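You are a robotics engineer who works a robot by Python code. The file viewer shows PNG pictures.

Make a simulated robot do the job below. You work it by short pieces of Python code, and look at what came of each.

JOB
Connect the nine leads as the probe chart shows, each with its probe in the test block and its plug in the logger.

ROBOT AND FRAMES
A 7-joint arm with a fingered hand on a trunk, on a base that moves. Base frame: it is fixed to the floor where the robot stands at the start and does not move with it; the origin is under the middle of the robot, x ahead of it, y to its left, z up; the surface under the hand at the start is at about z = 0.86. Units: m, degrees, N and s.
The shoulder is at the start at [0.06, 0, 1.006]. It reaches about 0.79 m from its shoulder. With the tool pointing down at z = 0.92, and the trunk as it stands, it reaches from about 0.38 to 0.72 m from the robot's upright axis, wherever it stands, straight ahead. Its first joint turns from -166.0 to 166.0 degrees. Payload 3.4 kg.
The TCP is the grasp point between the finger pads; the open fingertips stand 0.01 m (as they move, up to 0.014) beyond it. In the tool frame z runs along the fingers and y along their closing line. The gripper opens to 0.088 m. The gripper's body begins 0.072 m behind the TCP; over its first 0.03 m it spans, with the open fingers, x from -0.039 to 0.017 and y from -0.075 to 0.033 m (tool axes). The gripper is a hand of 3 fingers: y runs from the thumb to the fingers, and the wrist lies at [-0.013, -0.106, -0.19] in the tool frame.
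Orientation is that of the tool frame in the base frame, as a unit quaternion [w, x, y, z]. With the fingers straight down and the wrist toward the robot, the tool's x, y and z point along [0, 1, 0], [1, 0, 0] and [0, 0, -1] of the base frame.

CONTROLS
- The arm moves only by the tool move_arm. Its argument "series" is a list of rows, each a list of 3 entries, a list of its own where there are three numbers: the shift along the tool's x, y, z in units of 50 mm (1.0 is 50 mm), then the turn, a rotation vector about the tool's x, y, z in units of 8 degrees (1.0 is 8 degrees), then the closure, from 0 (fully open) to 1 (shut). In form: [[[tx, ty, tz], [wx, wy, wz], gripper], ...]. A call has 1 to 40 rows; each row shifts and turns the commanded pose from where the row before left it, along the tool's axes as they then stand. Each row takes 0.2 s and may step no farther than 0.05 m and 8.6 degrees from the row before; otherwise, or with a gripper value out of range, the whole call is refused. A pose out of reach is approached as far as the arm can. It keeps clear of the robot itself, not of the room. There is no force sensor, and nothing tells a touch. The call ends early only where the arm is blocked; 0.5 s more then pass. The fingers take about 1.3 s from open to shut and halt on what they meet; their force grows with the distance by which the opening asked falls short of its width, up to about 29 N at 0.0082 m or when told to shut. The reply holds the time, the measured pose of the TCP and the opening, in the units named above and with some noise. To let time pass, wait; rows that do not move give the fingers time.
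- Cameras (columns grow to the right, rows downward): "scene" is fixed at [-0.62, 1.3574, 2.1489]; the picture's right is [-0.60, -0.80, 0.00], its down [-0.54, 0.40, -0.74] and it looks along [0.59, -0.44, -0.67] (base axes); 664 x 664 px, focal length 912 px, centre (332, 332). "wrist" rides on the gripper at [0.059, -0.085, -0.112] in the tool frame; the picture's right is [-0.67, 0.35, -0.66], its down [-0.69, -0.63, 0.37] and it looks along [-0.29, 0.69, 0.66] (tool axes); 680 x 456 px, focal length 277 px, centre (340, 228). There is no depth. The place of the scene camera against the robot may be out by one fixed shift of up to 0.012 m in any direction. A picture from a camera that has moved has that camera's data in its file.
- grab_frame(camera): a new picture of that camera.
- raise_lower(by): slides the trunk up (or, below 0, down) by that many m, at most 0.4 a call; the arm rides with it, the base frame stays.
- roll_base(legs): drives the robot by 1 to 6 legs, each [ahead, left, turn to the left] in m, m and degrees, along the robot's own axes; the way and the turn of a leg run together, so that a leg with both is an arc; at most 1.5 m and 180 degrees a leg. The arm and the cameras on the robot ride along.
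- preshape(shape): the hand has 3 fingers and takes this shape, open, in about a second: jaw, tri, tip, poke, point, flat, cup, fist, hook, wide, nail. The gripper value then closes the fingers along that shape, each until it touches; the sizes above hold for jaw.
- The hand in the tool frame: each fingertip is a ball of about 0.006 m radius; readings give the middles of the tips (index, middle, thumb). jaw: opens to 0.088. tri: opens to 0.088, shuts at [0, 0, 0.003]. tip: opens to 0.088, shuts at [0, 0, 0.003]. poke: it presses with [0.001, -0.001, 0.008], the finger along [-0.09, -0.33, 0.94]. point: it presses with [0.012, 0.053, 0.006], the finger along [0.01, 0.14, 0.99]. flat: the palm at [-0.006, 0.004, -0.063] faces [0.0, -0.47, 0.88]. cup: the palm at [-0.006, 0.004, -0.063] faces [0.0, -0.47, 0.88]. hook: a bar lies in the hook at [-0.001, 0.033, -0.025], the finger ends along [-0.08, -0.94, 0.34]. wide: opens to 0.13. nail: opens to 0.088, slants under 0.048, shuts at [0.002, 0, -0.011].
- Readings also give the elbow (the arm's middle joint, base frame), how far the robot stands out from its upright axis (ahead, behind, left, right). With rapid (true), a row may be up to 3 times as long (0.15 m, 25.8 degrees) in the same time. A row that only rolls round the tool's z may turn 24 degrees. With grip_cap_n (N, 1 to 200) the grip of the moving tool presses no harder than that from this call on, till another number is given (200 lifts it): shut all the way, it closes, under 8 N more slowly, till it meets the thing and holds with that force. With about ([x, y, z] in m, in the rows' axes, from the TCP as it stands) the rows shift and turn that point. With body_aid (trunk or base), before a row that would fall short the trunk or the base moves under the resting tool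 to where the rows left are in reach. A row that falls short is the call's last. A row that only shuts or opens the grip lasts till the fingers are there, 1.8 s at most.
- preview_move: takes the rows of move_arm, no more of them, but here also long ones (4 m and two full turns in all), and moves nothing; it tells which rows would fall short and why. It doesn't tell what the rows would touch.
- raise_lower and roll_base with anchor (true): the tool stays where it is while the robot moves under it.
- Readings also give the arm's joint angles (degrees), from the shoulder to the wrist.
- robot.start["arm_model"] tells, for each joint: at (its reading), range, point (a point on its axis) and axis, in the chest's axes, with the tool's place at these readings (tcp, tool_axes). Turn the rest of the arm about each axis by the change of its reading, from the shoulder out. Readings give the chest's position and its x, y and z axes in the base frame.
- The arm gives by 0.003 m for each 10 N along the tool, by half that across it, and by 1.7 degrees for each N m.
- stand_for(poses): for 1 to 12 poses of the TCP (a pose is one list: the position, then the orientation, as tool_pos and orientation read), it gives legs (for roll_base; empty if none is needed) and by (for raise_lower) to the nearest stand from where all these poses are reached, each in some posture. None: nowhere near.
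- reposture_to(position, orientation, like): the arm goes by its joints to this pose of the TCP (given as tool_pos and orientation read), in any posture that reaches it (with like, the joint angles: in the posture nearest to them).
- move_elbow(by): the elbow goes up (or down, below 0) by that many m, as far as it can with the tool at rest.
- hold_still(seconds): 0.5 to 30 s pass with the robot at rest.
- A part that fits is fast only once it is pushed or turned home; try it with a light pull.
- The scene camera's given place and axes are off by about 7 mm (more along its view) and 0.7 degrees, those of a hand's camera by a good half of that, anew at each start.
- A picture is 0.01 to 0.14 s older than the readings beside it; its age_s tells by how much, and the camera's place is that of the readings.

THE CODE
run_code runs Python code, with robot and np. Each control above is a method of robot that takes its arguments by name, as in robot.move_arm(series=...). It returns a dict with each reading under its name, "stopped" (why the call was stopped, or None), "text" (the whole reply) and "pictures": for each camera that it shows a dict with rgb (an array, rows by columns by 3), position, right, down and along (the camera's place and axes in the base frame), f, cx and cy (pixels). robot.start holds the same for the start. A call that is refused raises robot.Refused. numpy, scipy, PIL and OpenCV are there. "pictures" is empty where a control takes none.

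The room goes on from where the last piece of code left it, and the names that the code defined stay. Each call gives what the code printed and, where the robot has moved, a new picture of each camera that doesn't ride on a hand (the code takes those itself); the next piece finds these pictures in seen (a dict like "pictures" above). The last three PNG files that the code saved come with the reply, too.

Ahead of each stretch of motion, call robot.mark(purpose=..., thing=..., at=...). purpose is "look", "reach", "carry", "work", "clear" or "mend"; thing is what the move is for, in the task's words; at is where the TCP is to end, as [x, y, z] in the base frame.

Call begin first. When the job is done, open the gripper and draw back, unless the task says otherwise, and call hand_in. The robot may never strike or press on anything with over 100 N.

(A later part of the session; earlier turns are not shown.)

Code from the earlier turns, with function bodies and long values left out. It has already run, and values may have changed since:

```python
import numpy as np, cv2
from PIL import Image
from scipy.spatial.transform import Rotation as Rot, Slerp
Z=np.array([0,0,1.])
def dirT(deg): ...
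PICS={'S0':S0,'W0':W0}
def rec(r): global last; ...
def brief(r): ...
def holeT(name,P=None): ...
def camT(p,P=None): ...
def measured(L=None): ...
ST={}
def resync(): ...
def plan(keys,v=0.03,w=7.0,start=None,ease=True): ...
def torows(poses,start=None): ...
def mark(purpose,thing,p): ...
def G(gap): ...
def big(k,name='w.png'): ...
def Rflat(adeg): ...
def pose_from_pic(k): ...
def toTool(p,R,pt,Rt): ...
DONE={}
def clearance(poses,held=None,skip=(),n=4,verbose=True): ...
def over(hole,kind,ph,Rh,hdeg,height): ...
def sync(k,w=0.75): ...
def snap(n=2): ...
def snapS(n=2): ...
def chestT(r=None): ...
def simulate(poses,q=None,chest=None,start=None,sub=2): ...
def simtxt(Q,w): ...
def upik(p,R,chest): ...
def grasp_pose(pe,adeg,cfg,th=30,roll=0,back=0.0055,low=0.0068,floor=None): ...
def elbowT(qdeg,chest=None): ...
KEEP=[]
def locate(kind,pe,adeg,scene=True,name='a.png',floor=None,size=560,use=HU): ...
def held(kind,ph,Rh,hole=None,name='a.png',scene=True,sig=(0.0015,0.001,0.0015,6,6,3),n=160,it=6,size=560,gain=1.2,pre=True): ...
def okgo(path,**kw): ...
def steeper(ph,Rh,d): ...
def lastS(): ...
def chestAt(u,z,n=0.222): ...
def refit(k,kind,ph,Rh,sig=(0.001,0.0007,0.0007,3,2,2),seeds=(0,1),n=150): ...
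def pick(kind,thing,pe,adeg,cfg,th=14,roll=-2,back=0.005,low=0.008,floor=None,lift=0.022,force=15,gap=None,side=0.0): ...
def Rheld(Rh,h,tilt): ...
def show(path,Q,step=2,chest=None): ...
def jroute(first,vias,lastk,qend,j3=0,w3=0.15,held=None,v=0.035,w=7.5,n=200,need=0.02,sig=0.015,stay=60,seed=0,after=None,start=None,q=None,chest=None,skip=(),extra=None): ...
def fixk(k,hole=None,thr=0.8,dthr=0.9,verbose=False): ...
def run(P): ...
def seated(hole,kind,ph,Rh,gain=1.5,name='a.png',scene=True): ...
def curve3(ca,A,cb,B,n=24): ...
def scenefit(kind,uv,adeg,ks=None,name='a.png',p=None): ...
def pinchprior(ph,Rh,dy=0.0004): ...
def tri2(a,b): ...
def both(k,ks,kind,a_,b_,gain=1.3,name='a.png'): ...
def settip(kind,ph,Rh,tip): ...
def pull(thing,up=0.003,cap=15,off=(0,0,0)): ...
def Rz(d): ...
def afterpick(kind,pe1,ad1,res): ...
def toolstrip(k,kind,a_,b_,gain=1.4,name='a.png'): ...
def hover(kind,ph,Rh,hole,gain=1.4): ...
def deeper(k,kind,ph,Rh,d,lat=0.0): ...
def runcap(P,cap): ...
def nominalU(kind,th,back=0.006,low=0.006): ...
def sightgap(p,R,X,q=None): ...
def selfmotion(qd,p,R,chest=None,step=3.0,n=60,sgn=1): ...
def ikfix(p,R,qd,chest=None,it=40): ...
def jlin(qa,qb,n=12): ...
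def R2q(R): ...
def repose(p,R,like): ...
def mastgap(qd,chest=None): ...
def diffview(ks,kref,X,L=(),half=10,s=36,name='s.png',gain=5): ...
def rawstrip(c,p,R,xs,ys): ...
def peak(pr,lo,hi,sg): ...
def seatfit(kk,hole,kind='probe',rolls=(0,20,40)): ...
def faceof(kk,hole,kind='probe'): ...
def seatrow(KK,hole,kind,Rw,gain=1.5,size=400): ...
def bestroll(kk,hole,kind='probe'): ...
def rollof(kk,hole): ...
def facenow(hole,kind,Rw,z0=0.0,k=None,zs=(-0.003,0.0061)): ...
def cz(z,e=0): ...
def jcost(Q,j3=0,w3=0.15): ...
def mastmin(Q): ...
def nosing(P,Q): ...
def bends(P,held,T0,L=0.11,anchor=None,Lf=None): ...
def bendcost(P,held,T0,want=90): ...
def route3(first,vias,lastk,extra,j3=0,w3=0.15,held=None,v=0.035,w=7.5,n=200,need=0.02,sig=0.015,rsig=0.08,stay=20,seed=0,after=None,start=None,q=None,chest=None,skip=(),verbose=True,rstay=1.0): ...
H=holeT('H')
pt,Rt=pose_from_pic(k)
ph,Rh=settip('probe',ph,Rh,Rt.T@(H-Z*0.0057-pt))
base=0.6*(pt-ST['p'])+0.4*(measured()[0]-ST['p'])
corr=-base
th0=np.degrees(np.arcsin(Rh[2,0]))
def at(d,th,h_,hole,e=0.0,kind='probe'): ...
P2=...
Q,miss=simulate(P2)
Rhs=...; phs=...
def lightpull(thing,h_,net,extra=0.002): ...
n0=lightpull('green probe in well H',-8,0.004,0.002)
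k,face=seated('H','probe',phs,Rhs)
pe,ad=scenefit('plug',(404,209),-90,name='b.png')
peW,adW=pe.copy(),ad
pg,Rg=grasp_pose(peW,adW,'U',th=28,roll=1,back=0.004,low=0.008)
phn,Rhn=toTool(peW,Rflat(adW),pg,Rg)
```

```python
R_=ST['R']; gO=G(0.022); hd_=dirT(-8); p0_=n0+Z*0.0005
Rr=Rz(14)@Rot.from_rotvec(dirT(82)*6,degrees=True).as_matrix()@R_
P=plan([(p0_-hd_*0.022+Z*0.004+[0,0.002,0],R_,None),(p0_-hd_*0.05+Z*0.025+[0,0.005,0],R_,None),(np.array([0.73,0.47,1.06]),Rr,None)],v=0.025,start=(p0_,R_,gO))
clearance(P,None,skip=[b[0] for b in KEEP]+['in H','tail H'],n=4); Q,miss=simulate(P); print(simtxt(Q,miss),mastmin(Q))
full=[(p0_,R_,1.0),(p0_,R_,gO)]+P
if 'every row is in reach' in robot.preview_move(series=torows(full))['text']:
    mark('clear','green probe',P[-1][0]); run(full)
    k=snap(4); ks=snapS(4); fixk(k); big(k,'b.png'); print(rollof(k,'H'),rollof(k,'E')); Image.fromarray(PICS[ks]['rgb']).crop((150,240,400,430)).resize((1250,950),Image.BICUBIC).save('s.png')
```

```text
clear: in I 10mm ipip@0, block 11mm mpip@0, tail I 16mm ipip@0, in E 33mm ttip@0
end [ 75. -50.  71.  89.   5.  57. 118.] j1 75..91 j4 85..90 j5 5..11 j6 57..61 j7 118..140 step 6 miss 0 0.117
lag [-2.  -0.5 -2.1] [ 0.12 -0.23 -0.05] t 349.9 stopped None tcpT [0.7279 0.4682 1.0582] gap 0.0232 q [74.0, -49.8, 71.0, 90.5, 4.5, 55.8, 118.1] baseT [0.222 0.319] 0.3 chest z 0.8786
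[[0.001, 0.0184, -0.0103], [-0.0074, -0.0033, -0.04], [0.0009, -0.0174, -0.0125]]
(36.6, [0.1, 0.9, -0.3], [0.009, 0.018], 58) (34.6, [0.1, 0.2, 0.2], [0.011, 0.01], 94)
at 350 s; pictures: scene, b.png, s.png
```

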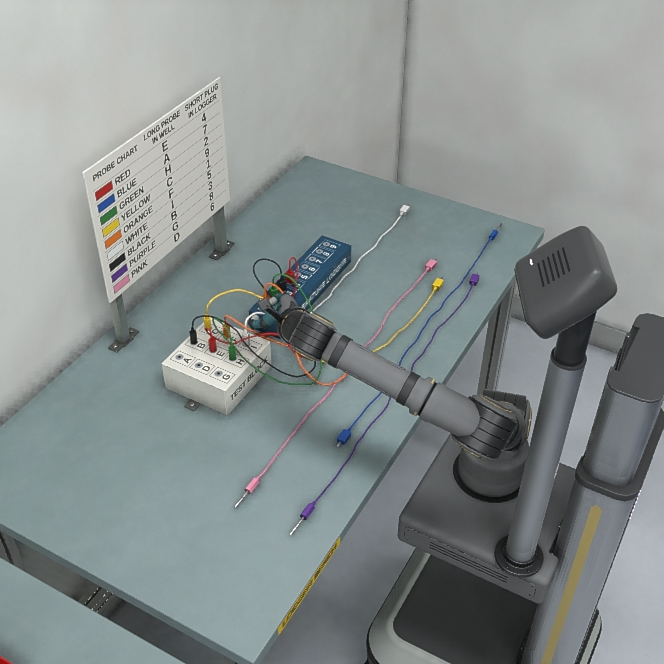

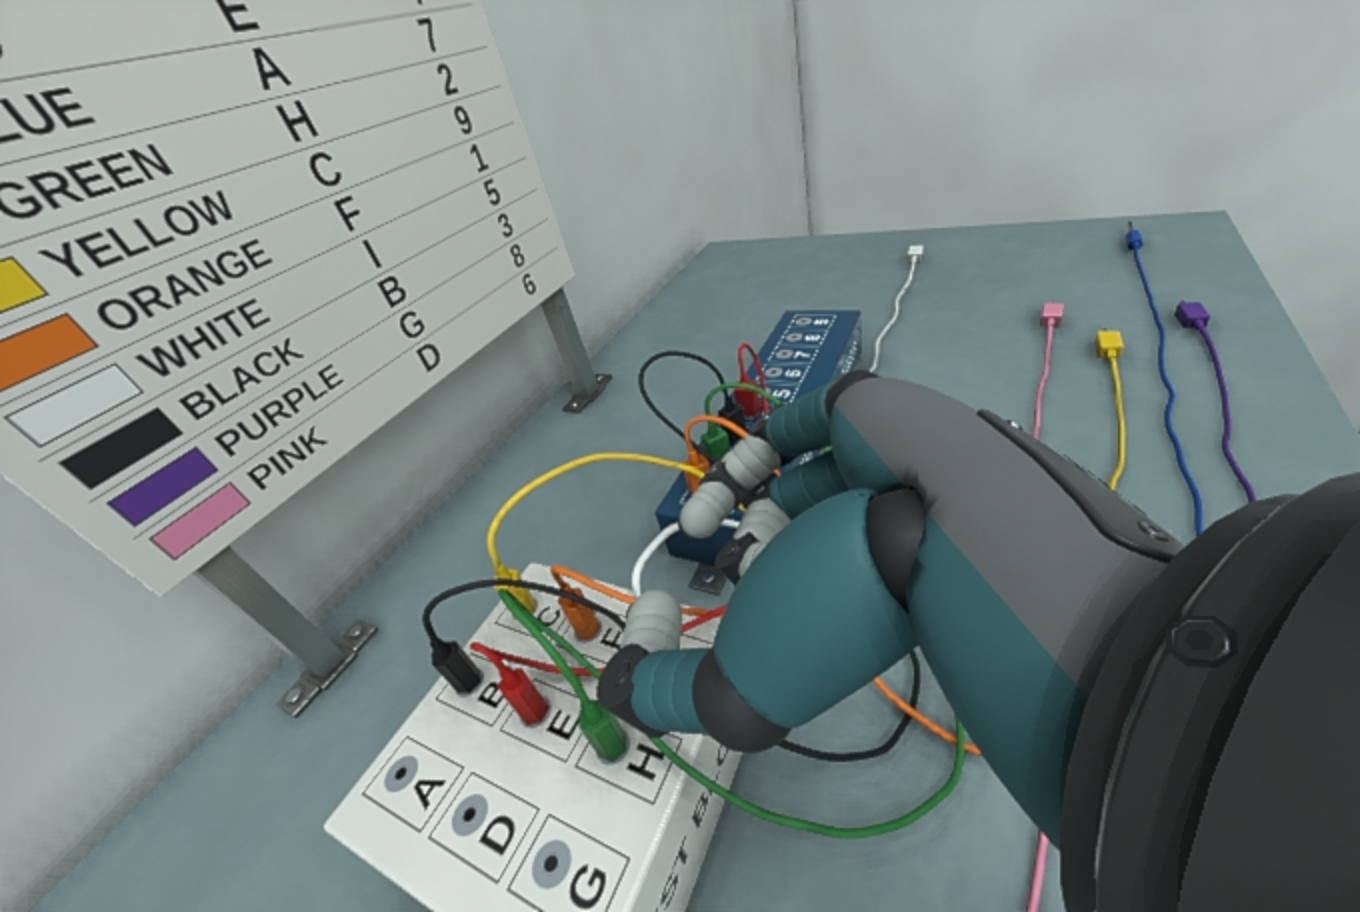

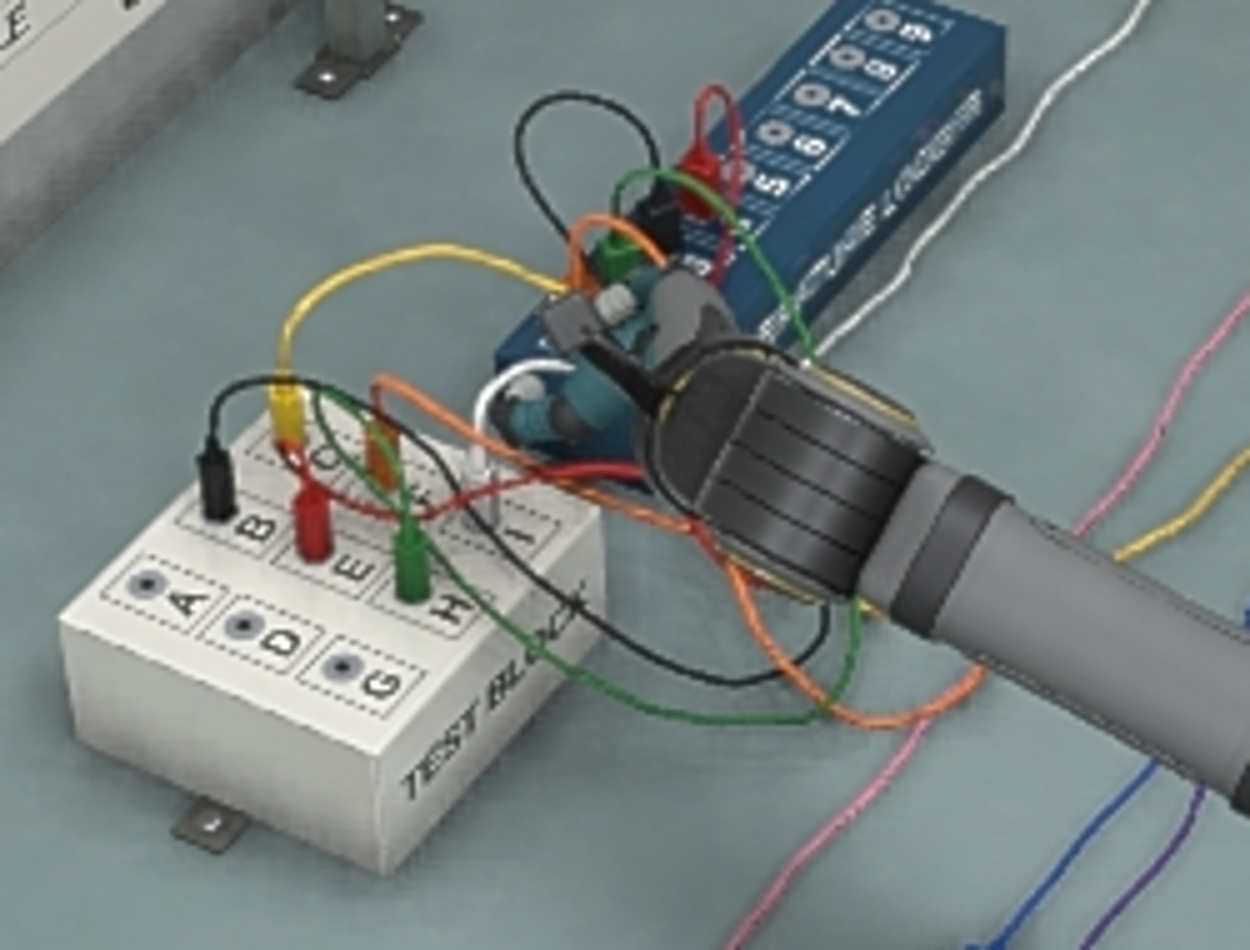

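```python
mark('reach','white plug',pg)
r=rec(robot.roll_base(legs=[[0,0.15-0.319,0]])); brief(r); resync()
k=snap(4); print(fixk(k)); big(k,'b.png'); kA=k
s0=(ST['p'],ST['R'],ST['g'])
qg,_=upik(pg+Z*0.028,Rg,chestT()); lastk=[(pg+Z*0.05+[0.0,0.008,0],Rg,None),(pg+Z*0.028,Rg,G(0.023))]
best=None
for sd,vias in enumerate([[(np.array([0.73,0.17,1.06]),0.3),(np.array([0.74,-0.03,1.02]),0.7)],[(np.array([0.74,0.08,1.05]),0.5)]]):
    P,Q,c=jroute([],vias,lastk,qg,n=220,seed=sd,extra=nosing,stay=20,need=0.025); print('mast',mastmin(Q))
    if best is None or c<best[2]: best=(P,Q,c)
show(best[0],best[1],2)
```

```text
t 351.6 stopped None tcpT [0.7305 0.2968 1.0582] gap 0.0232 q [74.0, -49.8, 71.1, 90.5, 4.6, 55.8, 118.2] baseT [0.224 0.152] 0.0 chest z 0.8784
['9']
route 20 rows cost 21.8 short 0.0 nudges [[-8.0, 2.0, 5.0], [-16.0, 7.0, 9.0]]
end [ 48.  32.   9.  70.  11.  35. -62.] j1 39..72 j4 69..99 j5 0..17 j6 35..54 j7 -62..114 step 13 miss 0 elbow [0.4  0.03 1.08]
mast 0.114
route 19 rows cost 22.2 short 0.0 nudges [[-14.0, -4.0, -8.0]]
end [ 50.  32.  12.  70.   8.  35. -61.] j1 37..72 j4 69..107 j5 -7..8 j6 34..53 j7 -61..114 step 14 miss 0 elbow [0.4  0.03 1.08]
mast 0.109
[0.726 0.259 1.062] h 15 dip 39 [ 67. -40.  65.  96.   2.  50. 104.] [0.25 0.3  1.09]
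[0.722 0.2   1.065] h 25 dip 47 [ 55. -27.  51.  99.   0.  46.  82.] [0.25 0.24 1.12]
[0.722 0.138 1.063] h 32 dip 56 [ 46. -18.  36.  98.   3.  46.  57.] [0.26 0.2  1.13]
[0.722 0.081 1.055] h 28 dip 63 [ 43. -14.  26.  98.   6.  43.  33.] [0.27 0.18 1.14]
[0.723 0.026 1.042] h 13 dip 69 [ 40. -11.  18.  98.  10.  38.   9.] [0.28 0.17 1.14]
[ 0.725 -0.038  1.024] h -11 dip 73 [ 40.  -4.  11.  94.  16.  38. -16.] [0.3  0.14 1.14]
[ 0.733 -0.101  1.   ] h -47 dip 74 [ 42.   6.   8.  85.  16.  40. -34.] [0.33 0.11 1.13]
[ 0.745 -0.161  0.969] h -73 dip 68 [ 43.  17.   8.  76.  12.  41. -48.] [0.37 0.08 1.12]
[ 0.754 -0.213  0.926] h -82 dip 63 [ 45.  27.   8.  69.  10.  39. -58.] [0.39 0.05 1.09]
[ 0.755 -0.235  0.886] h -83 dip 62 [ 48.  32.   9.  70.  11.  35. -62.] [0.4  0.03 1.08]
at 352 s; pictures: scene, b.png
```

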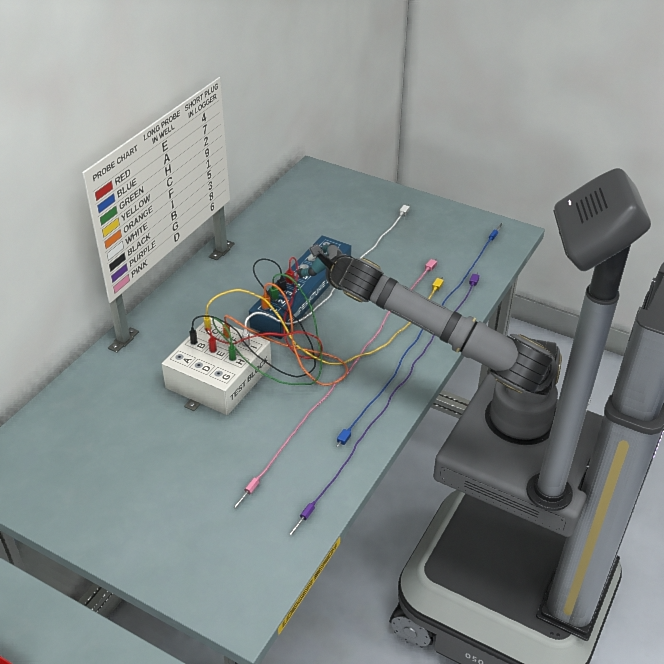

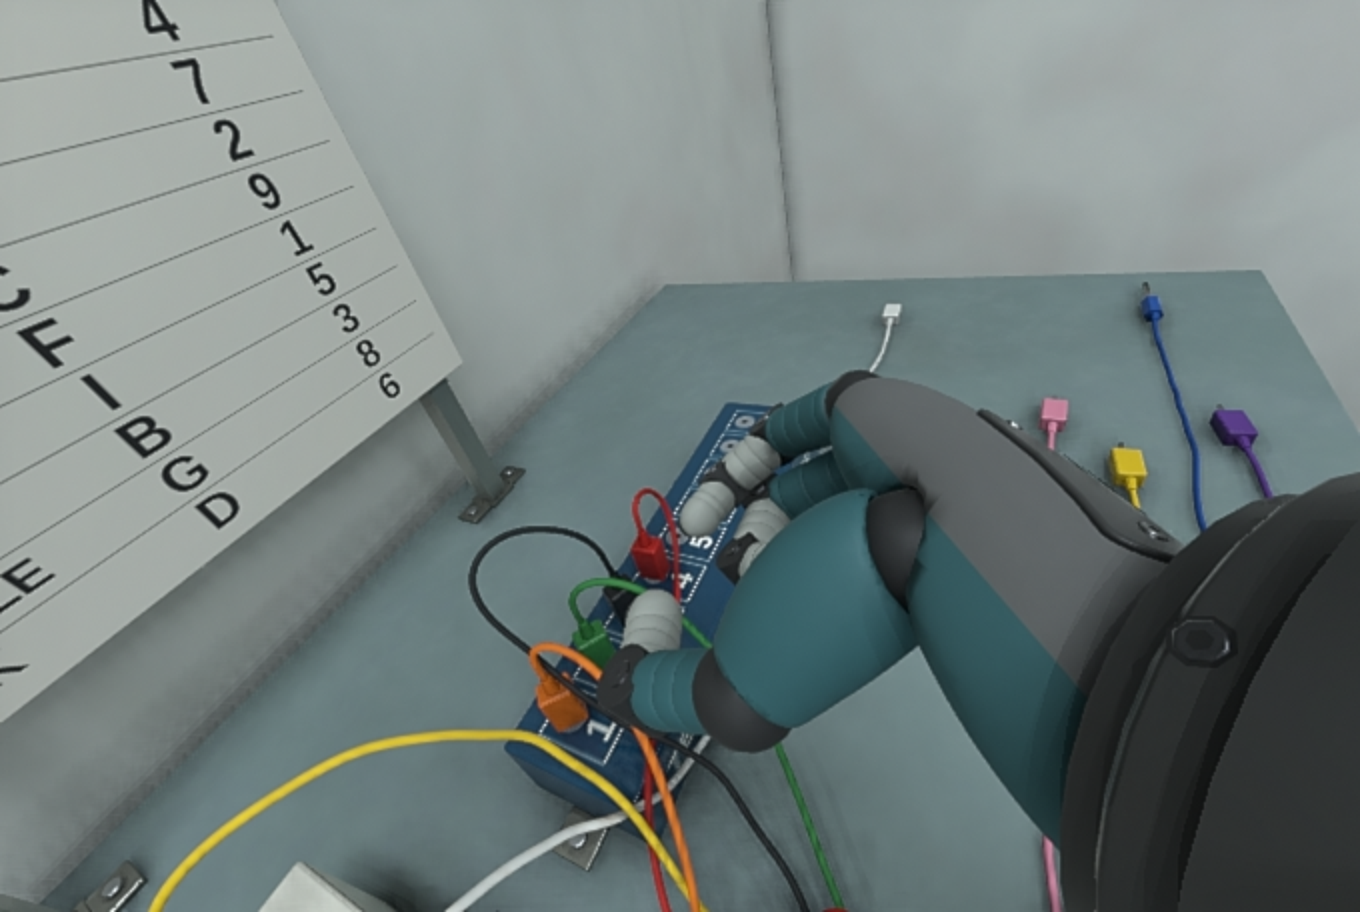

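```python
P=best[0]; mark('reach','white plug',pg); i_=7
okgo(P[:i_]); kB=snap(6); print(fixk(kB,verbose=True)); big(kB,'w.png'); sync(kB,0.5); ksB=snapS(6)
okgo(P[i_:])
k,pe1,ad1=locate('plug',peW,adW); big(k,'b.png')
```

```text
rows 7 err mm [ 1.4 -0.9  0.4] deg [0.08 0.08 0.07] t 353.4 stopped None tcpT [0.723  0.1079 1.0609] gap 0.0232 q [43.7, -15.6, 30.4, 97.0, 3.8, 45.2, 44.3] baseT [0.224 0.153] 0.0 chest z 0.8784
{'5': [0.12, 0.11], '6': [-0.04, -0.0], '7': [-0.04, -0.02], '8': [0.0, -0.0], '9': [-0.04, -0.06]} dT [-0.1 -0.7  1.6]
['5', '6', '7', '8', '9']
rows 13 err mm [-0.1  0.5 -0.7] deg [0.04 0.01 0.17] t 356.5 stopped None tcpT [ 0.7549 -0.2354  0.8855] gap 0.0234 q [46.1, 31.5, 6.6, 69.8, 13.4, 35.0, -64.1] baseT [0.224 0.153] 0.0 chest z 0.879
W155 rings 0 pic-cmd [ 0.2  1.6 -0.3] end [ 0.7562 -0.2302  0.8656] -87.4 moved [2.  2.5] -2.5 score 135
at 357 s; pictures: scene, w.png, a.png, b.png
```

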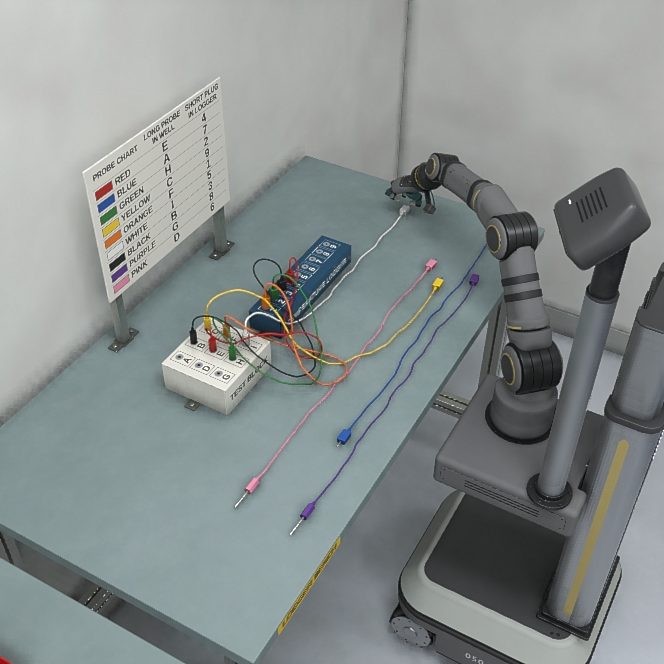

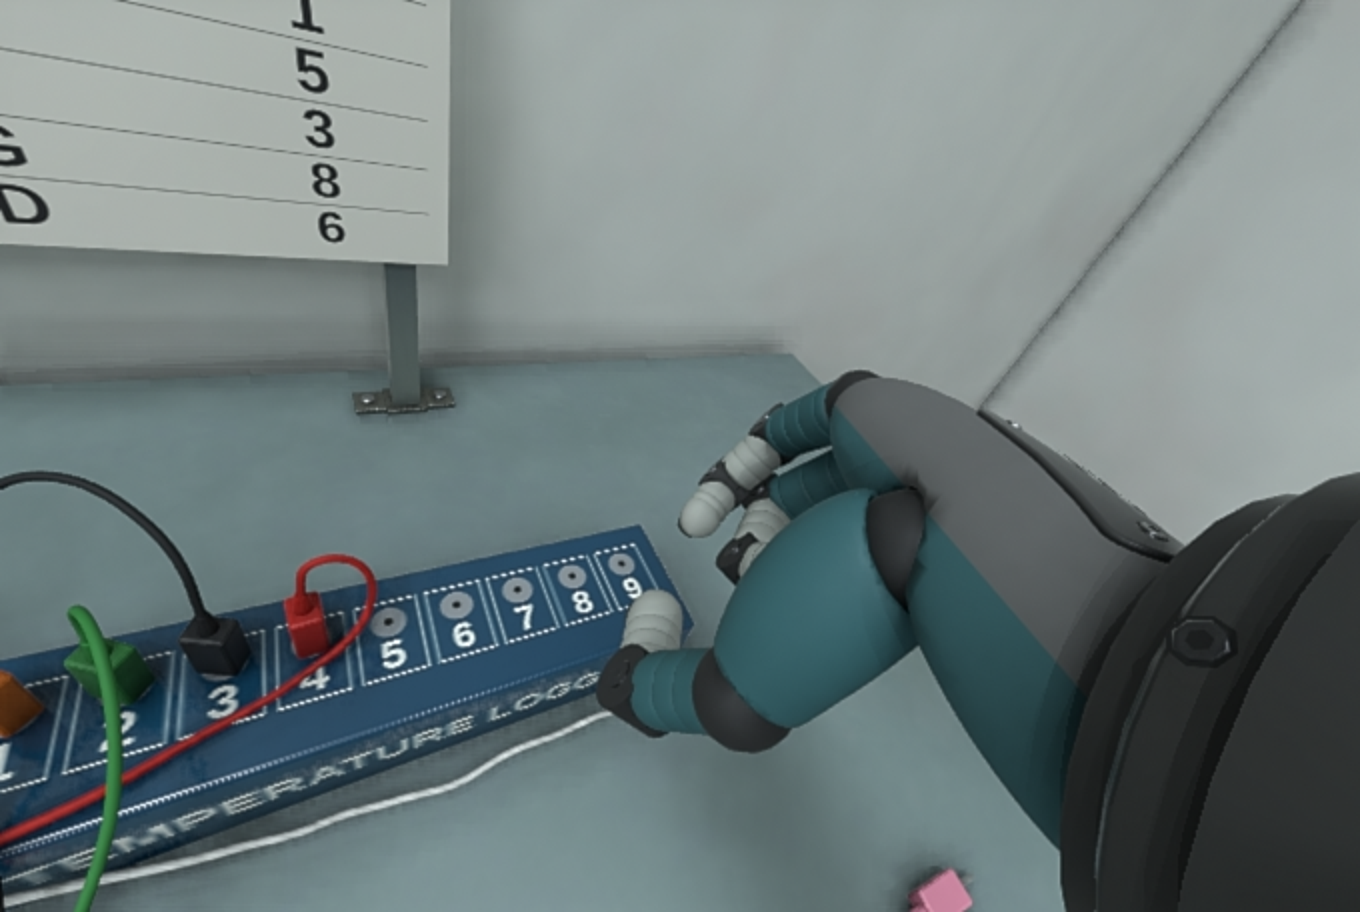

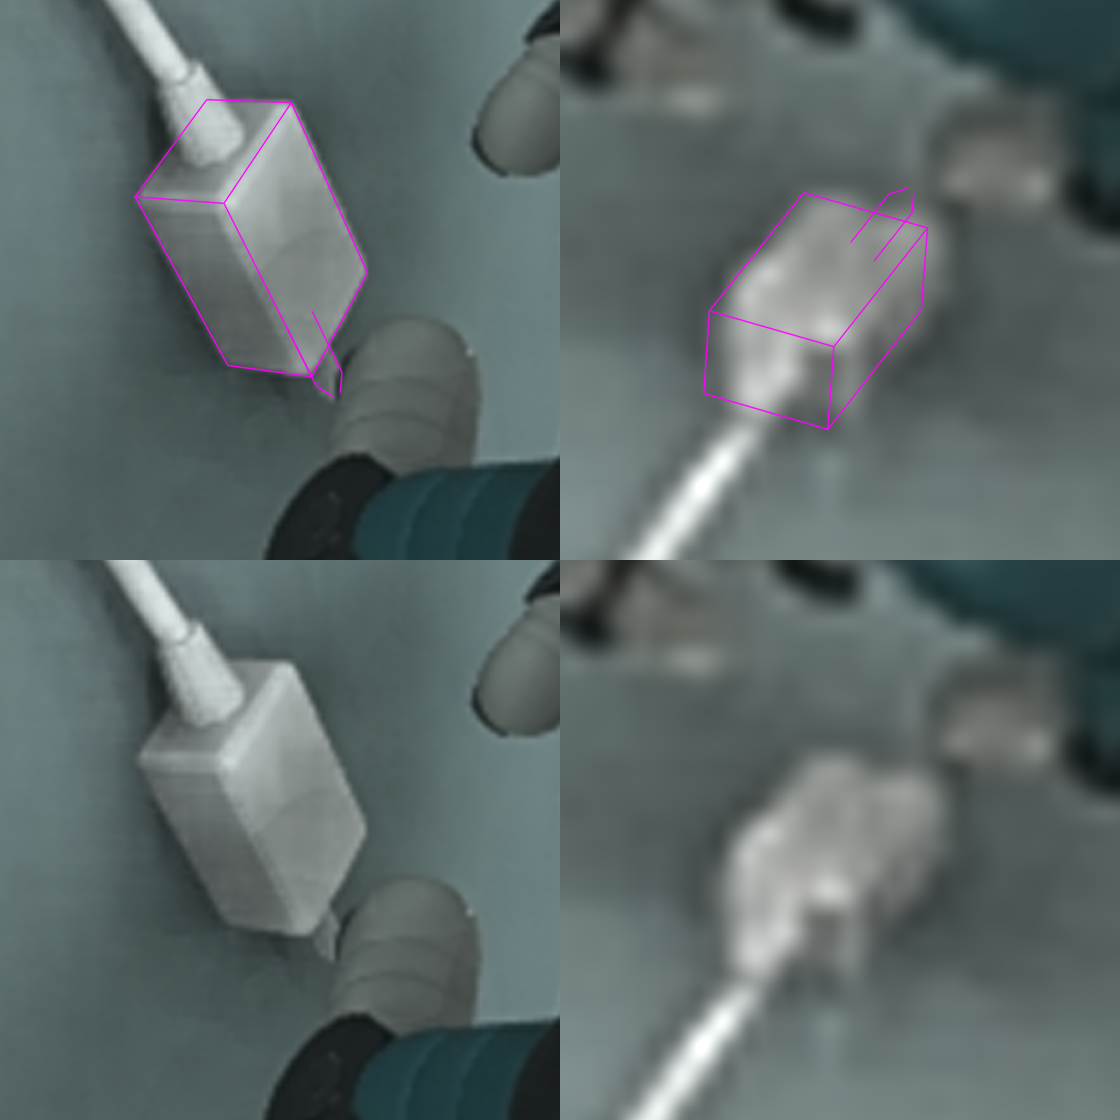

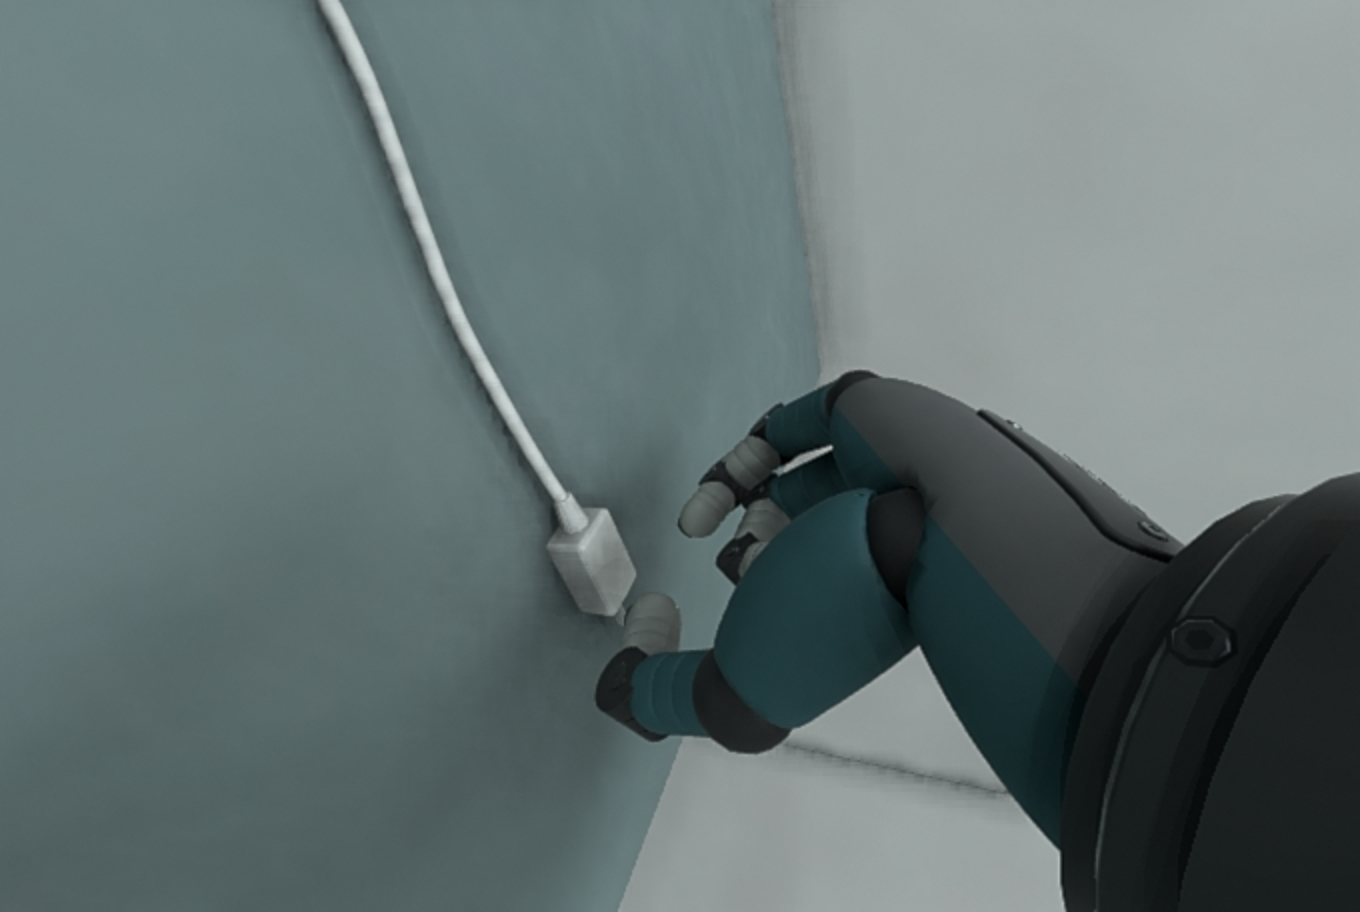

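```python
res=pick('plug','white plug',pe1+[-0.0004,0,0],ad1,'U',th=28,roll=1,back=0.004,low=0.008,force=20,gap=0.023,side=0.0005)
if res:
    a_,b_=toTool(pe1,Rflat(ad1),*res); k,ks,ph,Rh=held('plug',a_,b_); big(k,'b.png')
cB=camT(PICS[kB]); cS=camT(PICS[ksB]); cA=camT(PICS[kA])
WB=np.array([(301,592),(302,573),(315,562),(338,558),(362,567),(373,588),(368,612),(350,638),(320,665),(280,692),(220,727),(150,765),(60,810),(5,837)])/2
WA=np.array([(645,535),(638,515),(639,498),(650,492),(664,501),(673,525),(676,560),(678,595)])/2
print(curve3(cB,WB,cA,WA,n=16).round(3).tolist())
```

```text
rows 5 err mm [-2.1 -2.   0.7] deg [-0.06  0.04 -0.09] t 359.5 stopped None tcpT [ 0.7549 -0.2353  0.8588] gap 0.0131 q [44.4, 32.1, 5.1, 73.7, 12.3, 29.7, -61.1] baseT [0.224 0.153] 0.0 chest z 0.879
shut: [[0.0022, 0.0122, -0.0104], [-0.0076, -0.0038, -0.0449], [0.0026, -0.015, -0.0118]]
rows 4 err mm [-0.3 -1.2 -1.1] deg [ 0.   -0.03 -0.12] t 360.9 stopped None tcpT [ 0.7574 -0.2345  0.8803] gap 0.0123 q [43.8, 31.6, 4.4, 70.7, 11.6, 33.1, -59.9] baseT [0.224 0.153] 0.0 chest z 0.879
lifted: [[0.0021, 0.0108, -0.0105], [-0.0064, -0.0029, -0.0489], [0.0014, -0.0137, -0.0115]]
  in hand [ 0.4 -1.4 -9.3] [-0.861 -0.011  0.509] tip [-23.6  -1.7   4.9] score 74
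  in hand [ 0.5 -1.5 -9.4] [-0.861 -0.011  0.509] tip [-23.6  -1.8   4.9] score 75
W156 S124 rings 0 pic-cmd [-0.4 -0.4 -1. ] axis [ 0.034 -0.998 -0.047] 
[[0.848, 0.173, 0.909], [0.822, 0.2, 0.952], [0.846, 0.174, 0.919], [0.822, 0.199, 0.96], [0.843, 0.177, 0.934], [0.824, 0.195, 0.966], [0.834, 0.183, 0.953], [0.817, 0.194, 0.974], [0.828, 0.183, 0.961], [0.807, 0.197, 0.98], [0.825, 0.177, 0.957], [0.822, 0.174, 0.949], [0.82, 0.174, 0.941], [0.819, 0.175, 0.934], [0.817, 0.178, 0.927], [0.817, 0.182, 0.921], [0.815, 0.186, 0.916], [0.813, 0.191, 0.912], [0.81, 0.197, 0.909], [0.807, 0.205, 0.909], [0.801, 0.213, 0.911]]
at 361 s; pictures: scene, a.png, b.png
```

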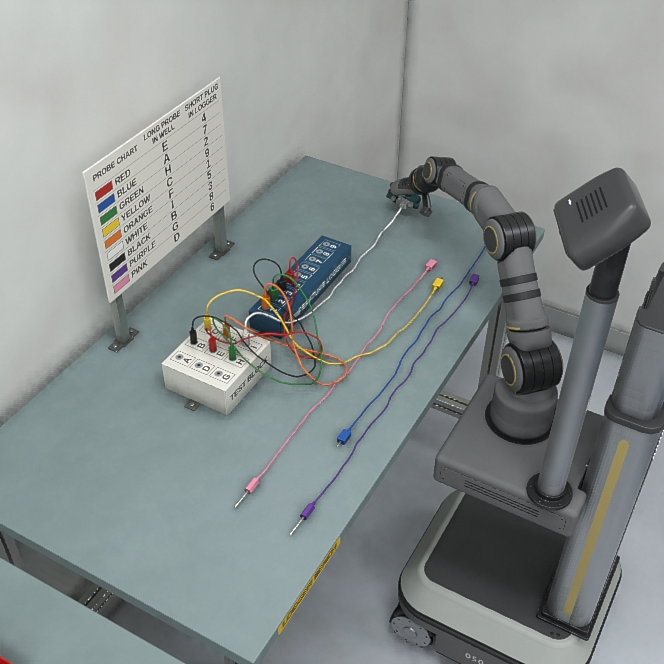

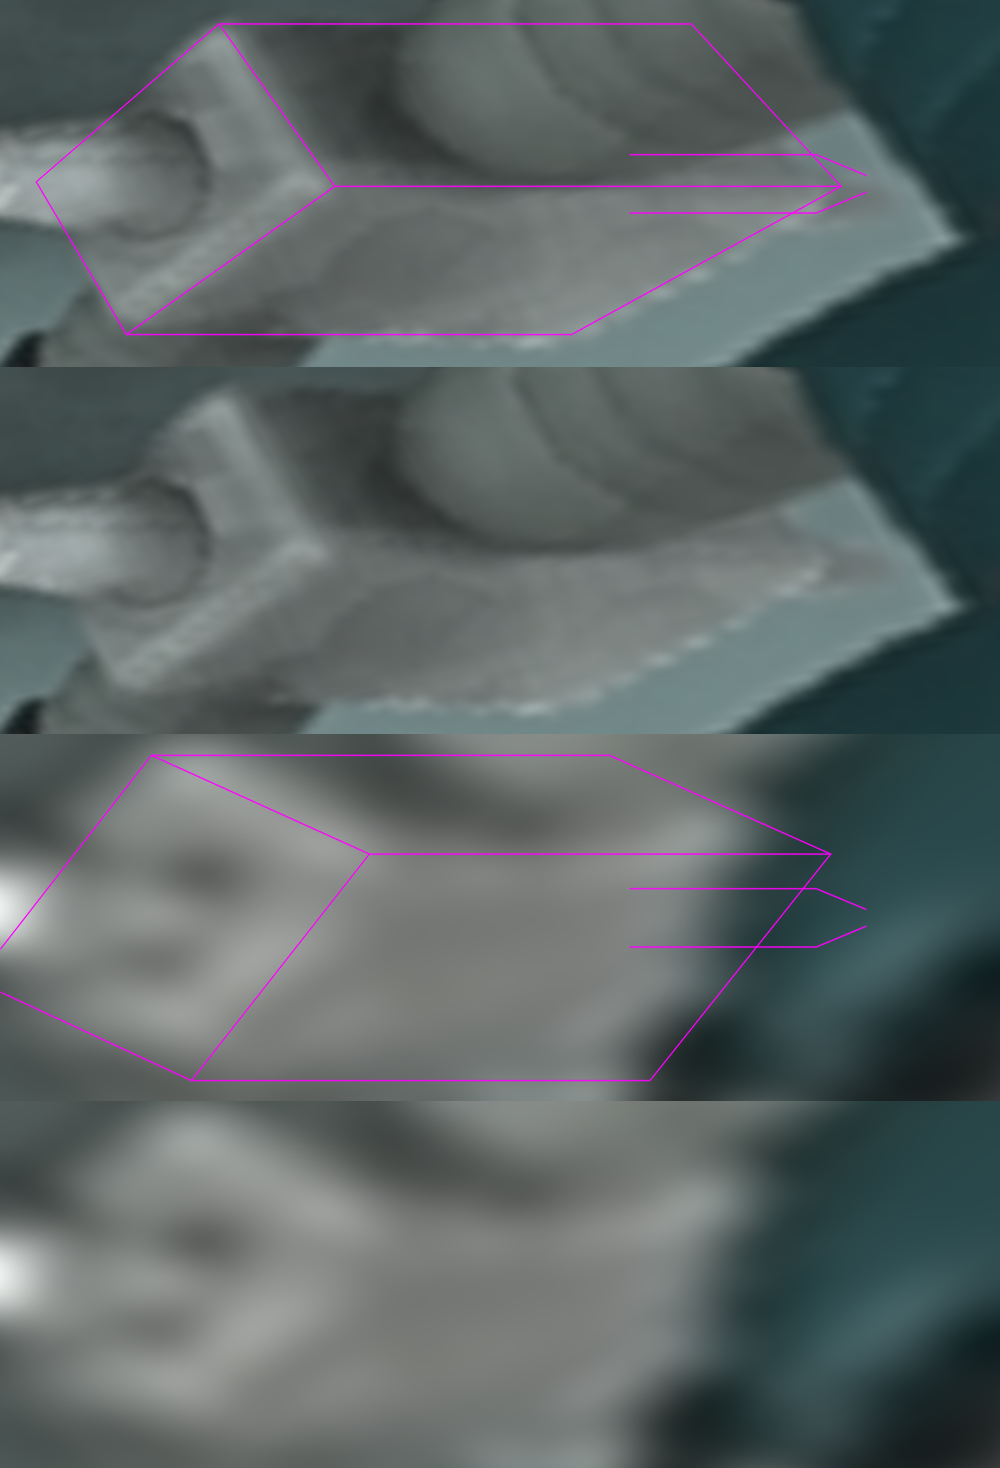

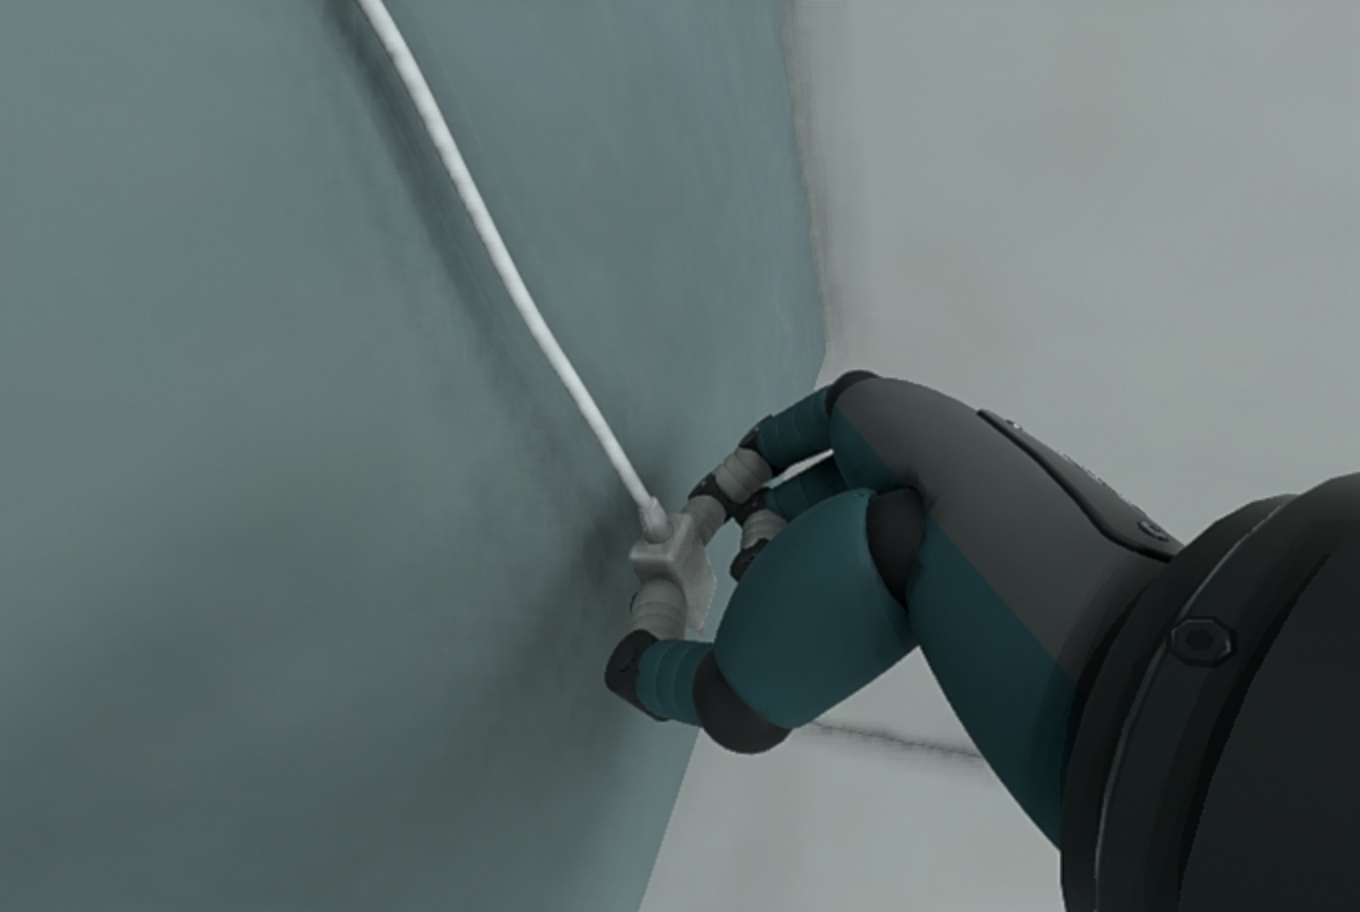

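```python
ph,Rh=pinchprior(ph,Rh); HELD=('plug',ph,Rh); H=holeT('5'); hh=95
pH,RH=over('5','plug',ph,Rh,hh,0.016); pH=pH+[0,-0.016,0]
vias=[(np.array([0.758,-0.17,0.93]),Rheld(Rh,93,75)),(np.array([0.762,-0.04,0.975]),Rheld(Rh,94,42)),(np.array([0.775,0.08,0.99]),Rheld(Rh,95,10))]
lastk=[(pH+[-0.012,-0.014,0.014],RH,None),(pH,RH,None)]
P=plan([(p,R,None) for p,R in vias]+lastk,v=0.033,w=7); aft=[over('5','plug',ph,Rh,hh,-0.02)+(1,)]
Q,miss=simulate(P+aft); print(simtxt(Q,miss),mastmin(Q),len(P)); clearance(P,HELD,n=5)
mark('carry','white plug',pH); okgo(P)
k=snap(6); ks=snapS(6); print(fixk(k,verbose=True)); big(k,'b.png'); Image.fromarray(PICS[ks]['rgb']).crop((200,190,450,400)).resize((1250,1050),Image.BICUBIC).save('s.png')
a_,b_=refit(k,'plug',ph,Rh,sig=(0.001,0.0007,0.001,3,4,2),seeds=(0,1,2)); toolstrip(k,'plug',a_,b_,1.1)
```

```text
end [ 36.  35.  25.  78.  58.  58. -29.] j1 36..43 j4 56..78 j5 12..58 j6 36..77 j7 -58..-22 step 7 miss 0 0.396 17
clear: red loop 5mm body@16, logger 16mm pin@16, table 23mm body@0, orange loop 30mm body@16, in 4 32mm body@16
rows 17 err mm [-2.   0.9 -0.5] deg [ 0.21 -0.09  0.05] t 364.8 stopped None tcpT [0.8201 0.161  0.9486] gap 0.0114 q [38.1, 34.7, 26.7, 72.4, 54.6, 62.4, -22.8] baseT [0.224 0.153] 0.0 chest z 0.8778
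{'7*': [0.0, -0.01]} dT [-0.4  0.  -0.2]
['7*']
  in hand [ 0.4 -1.6 -9.4] [-0.893  0.01   0.45 ] tip [-24.5  -1.3   3.2] 97
  in hand [ 0.4 -1.6 -9.4] [-0.897  0.003  0.442] tip [-24.7  -1.5   2.9] 93
  in hand [  1.2  -2.1 -10.3] [-0.885  0.028  0.464] tip [-23.6  -1.4   2.7] 89
at 365 s; pictures: scene, b.png, s.png, a.png
```

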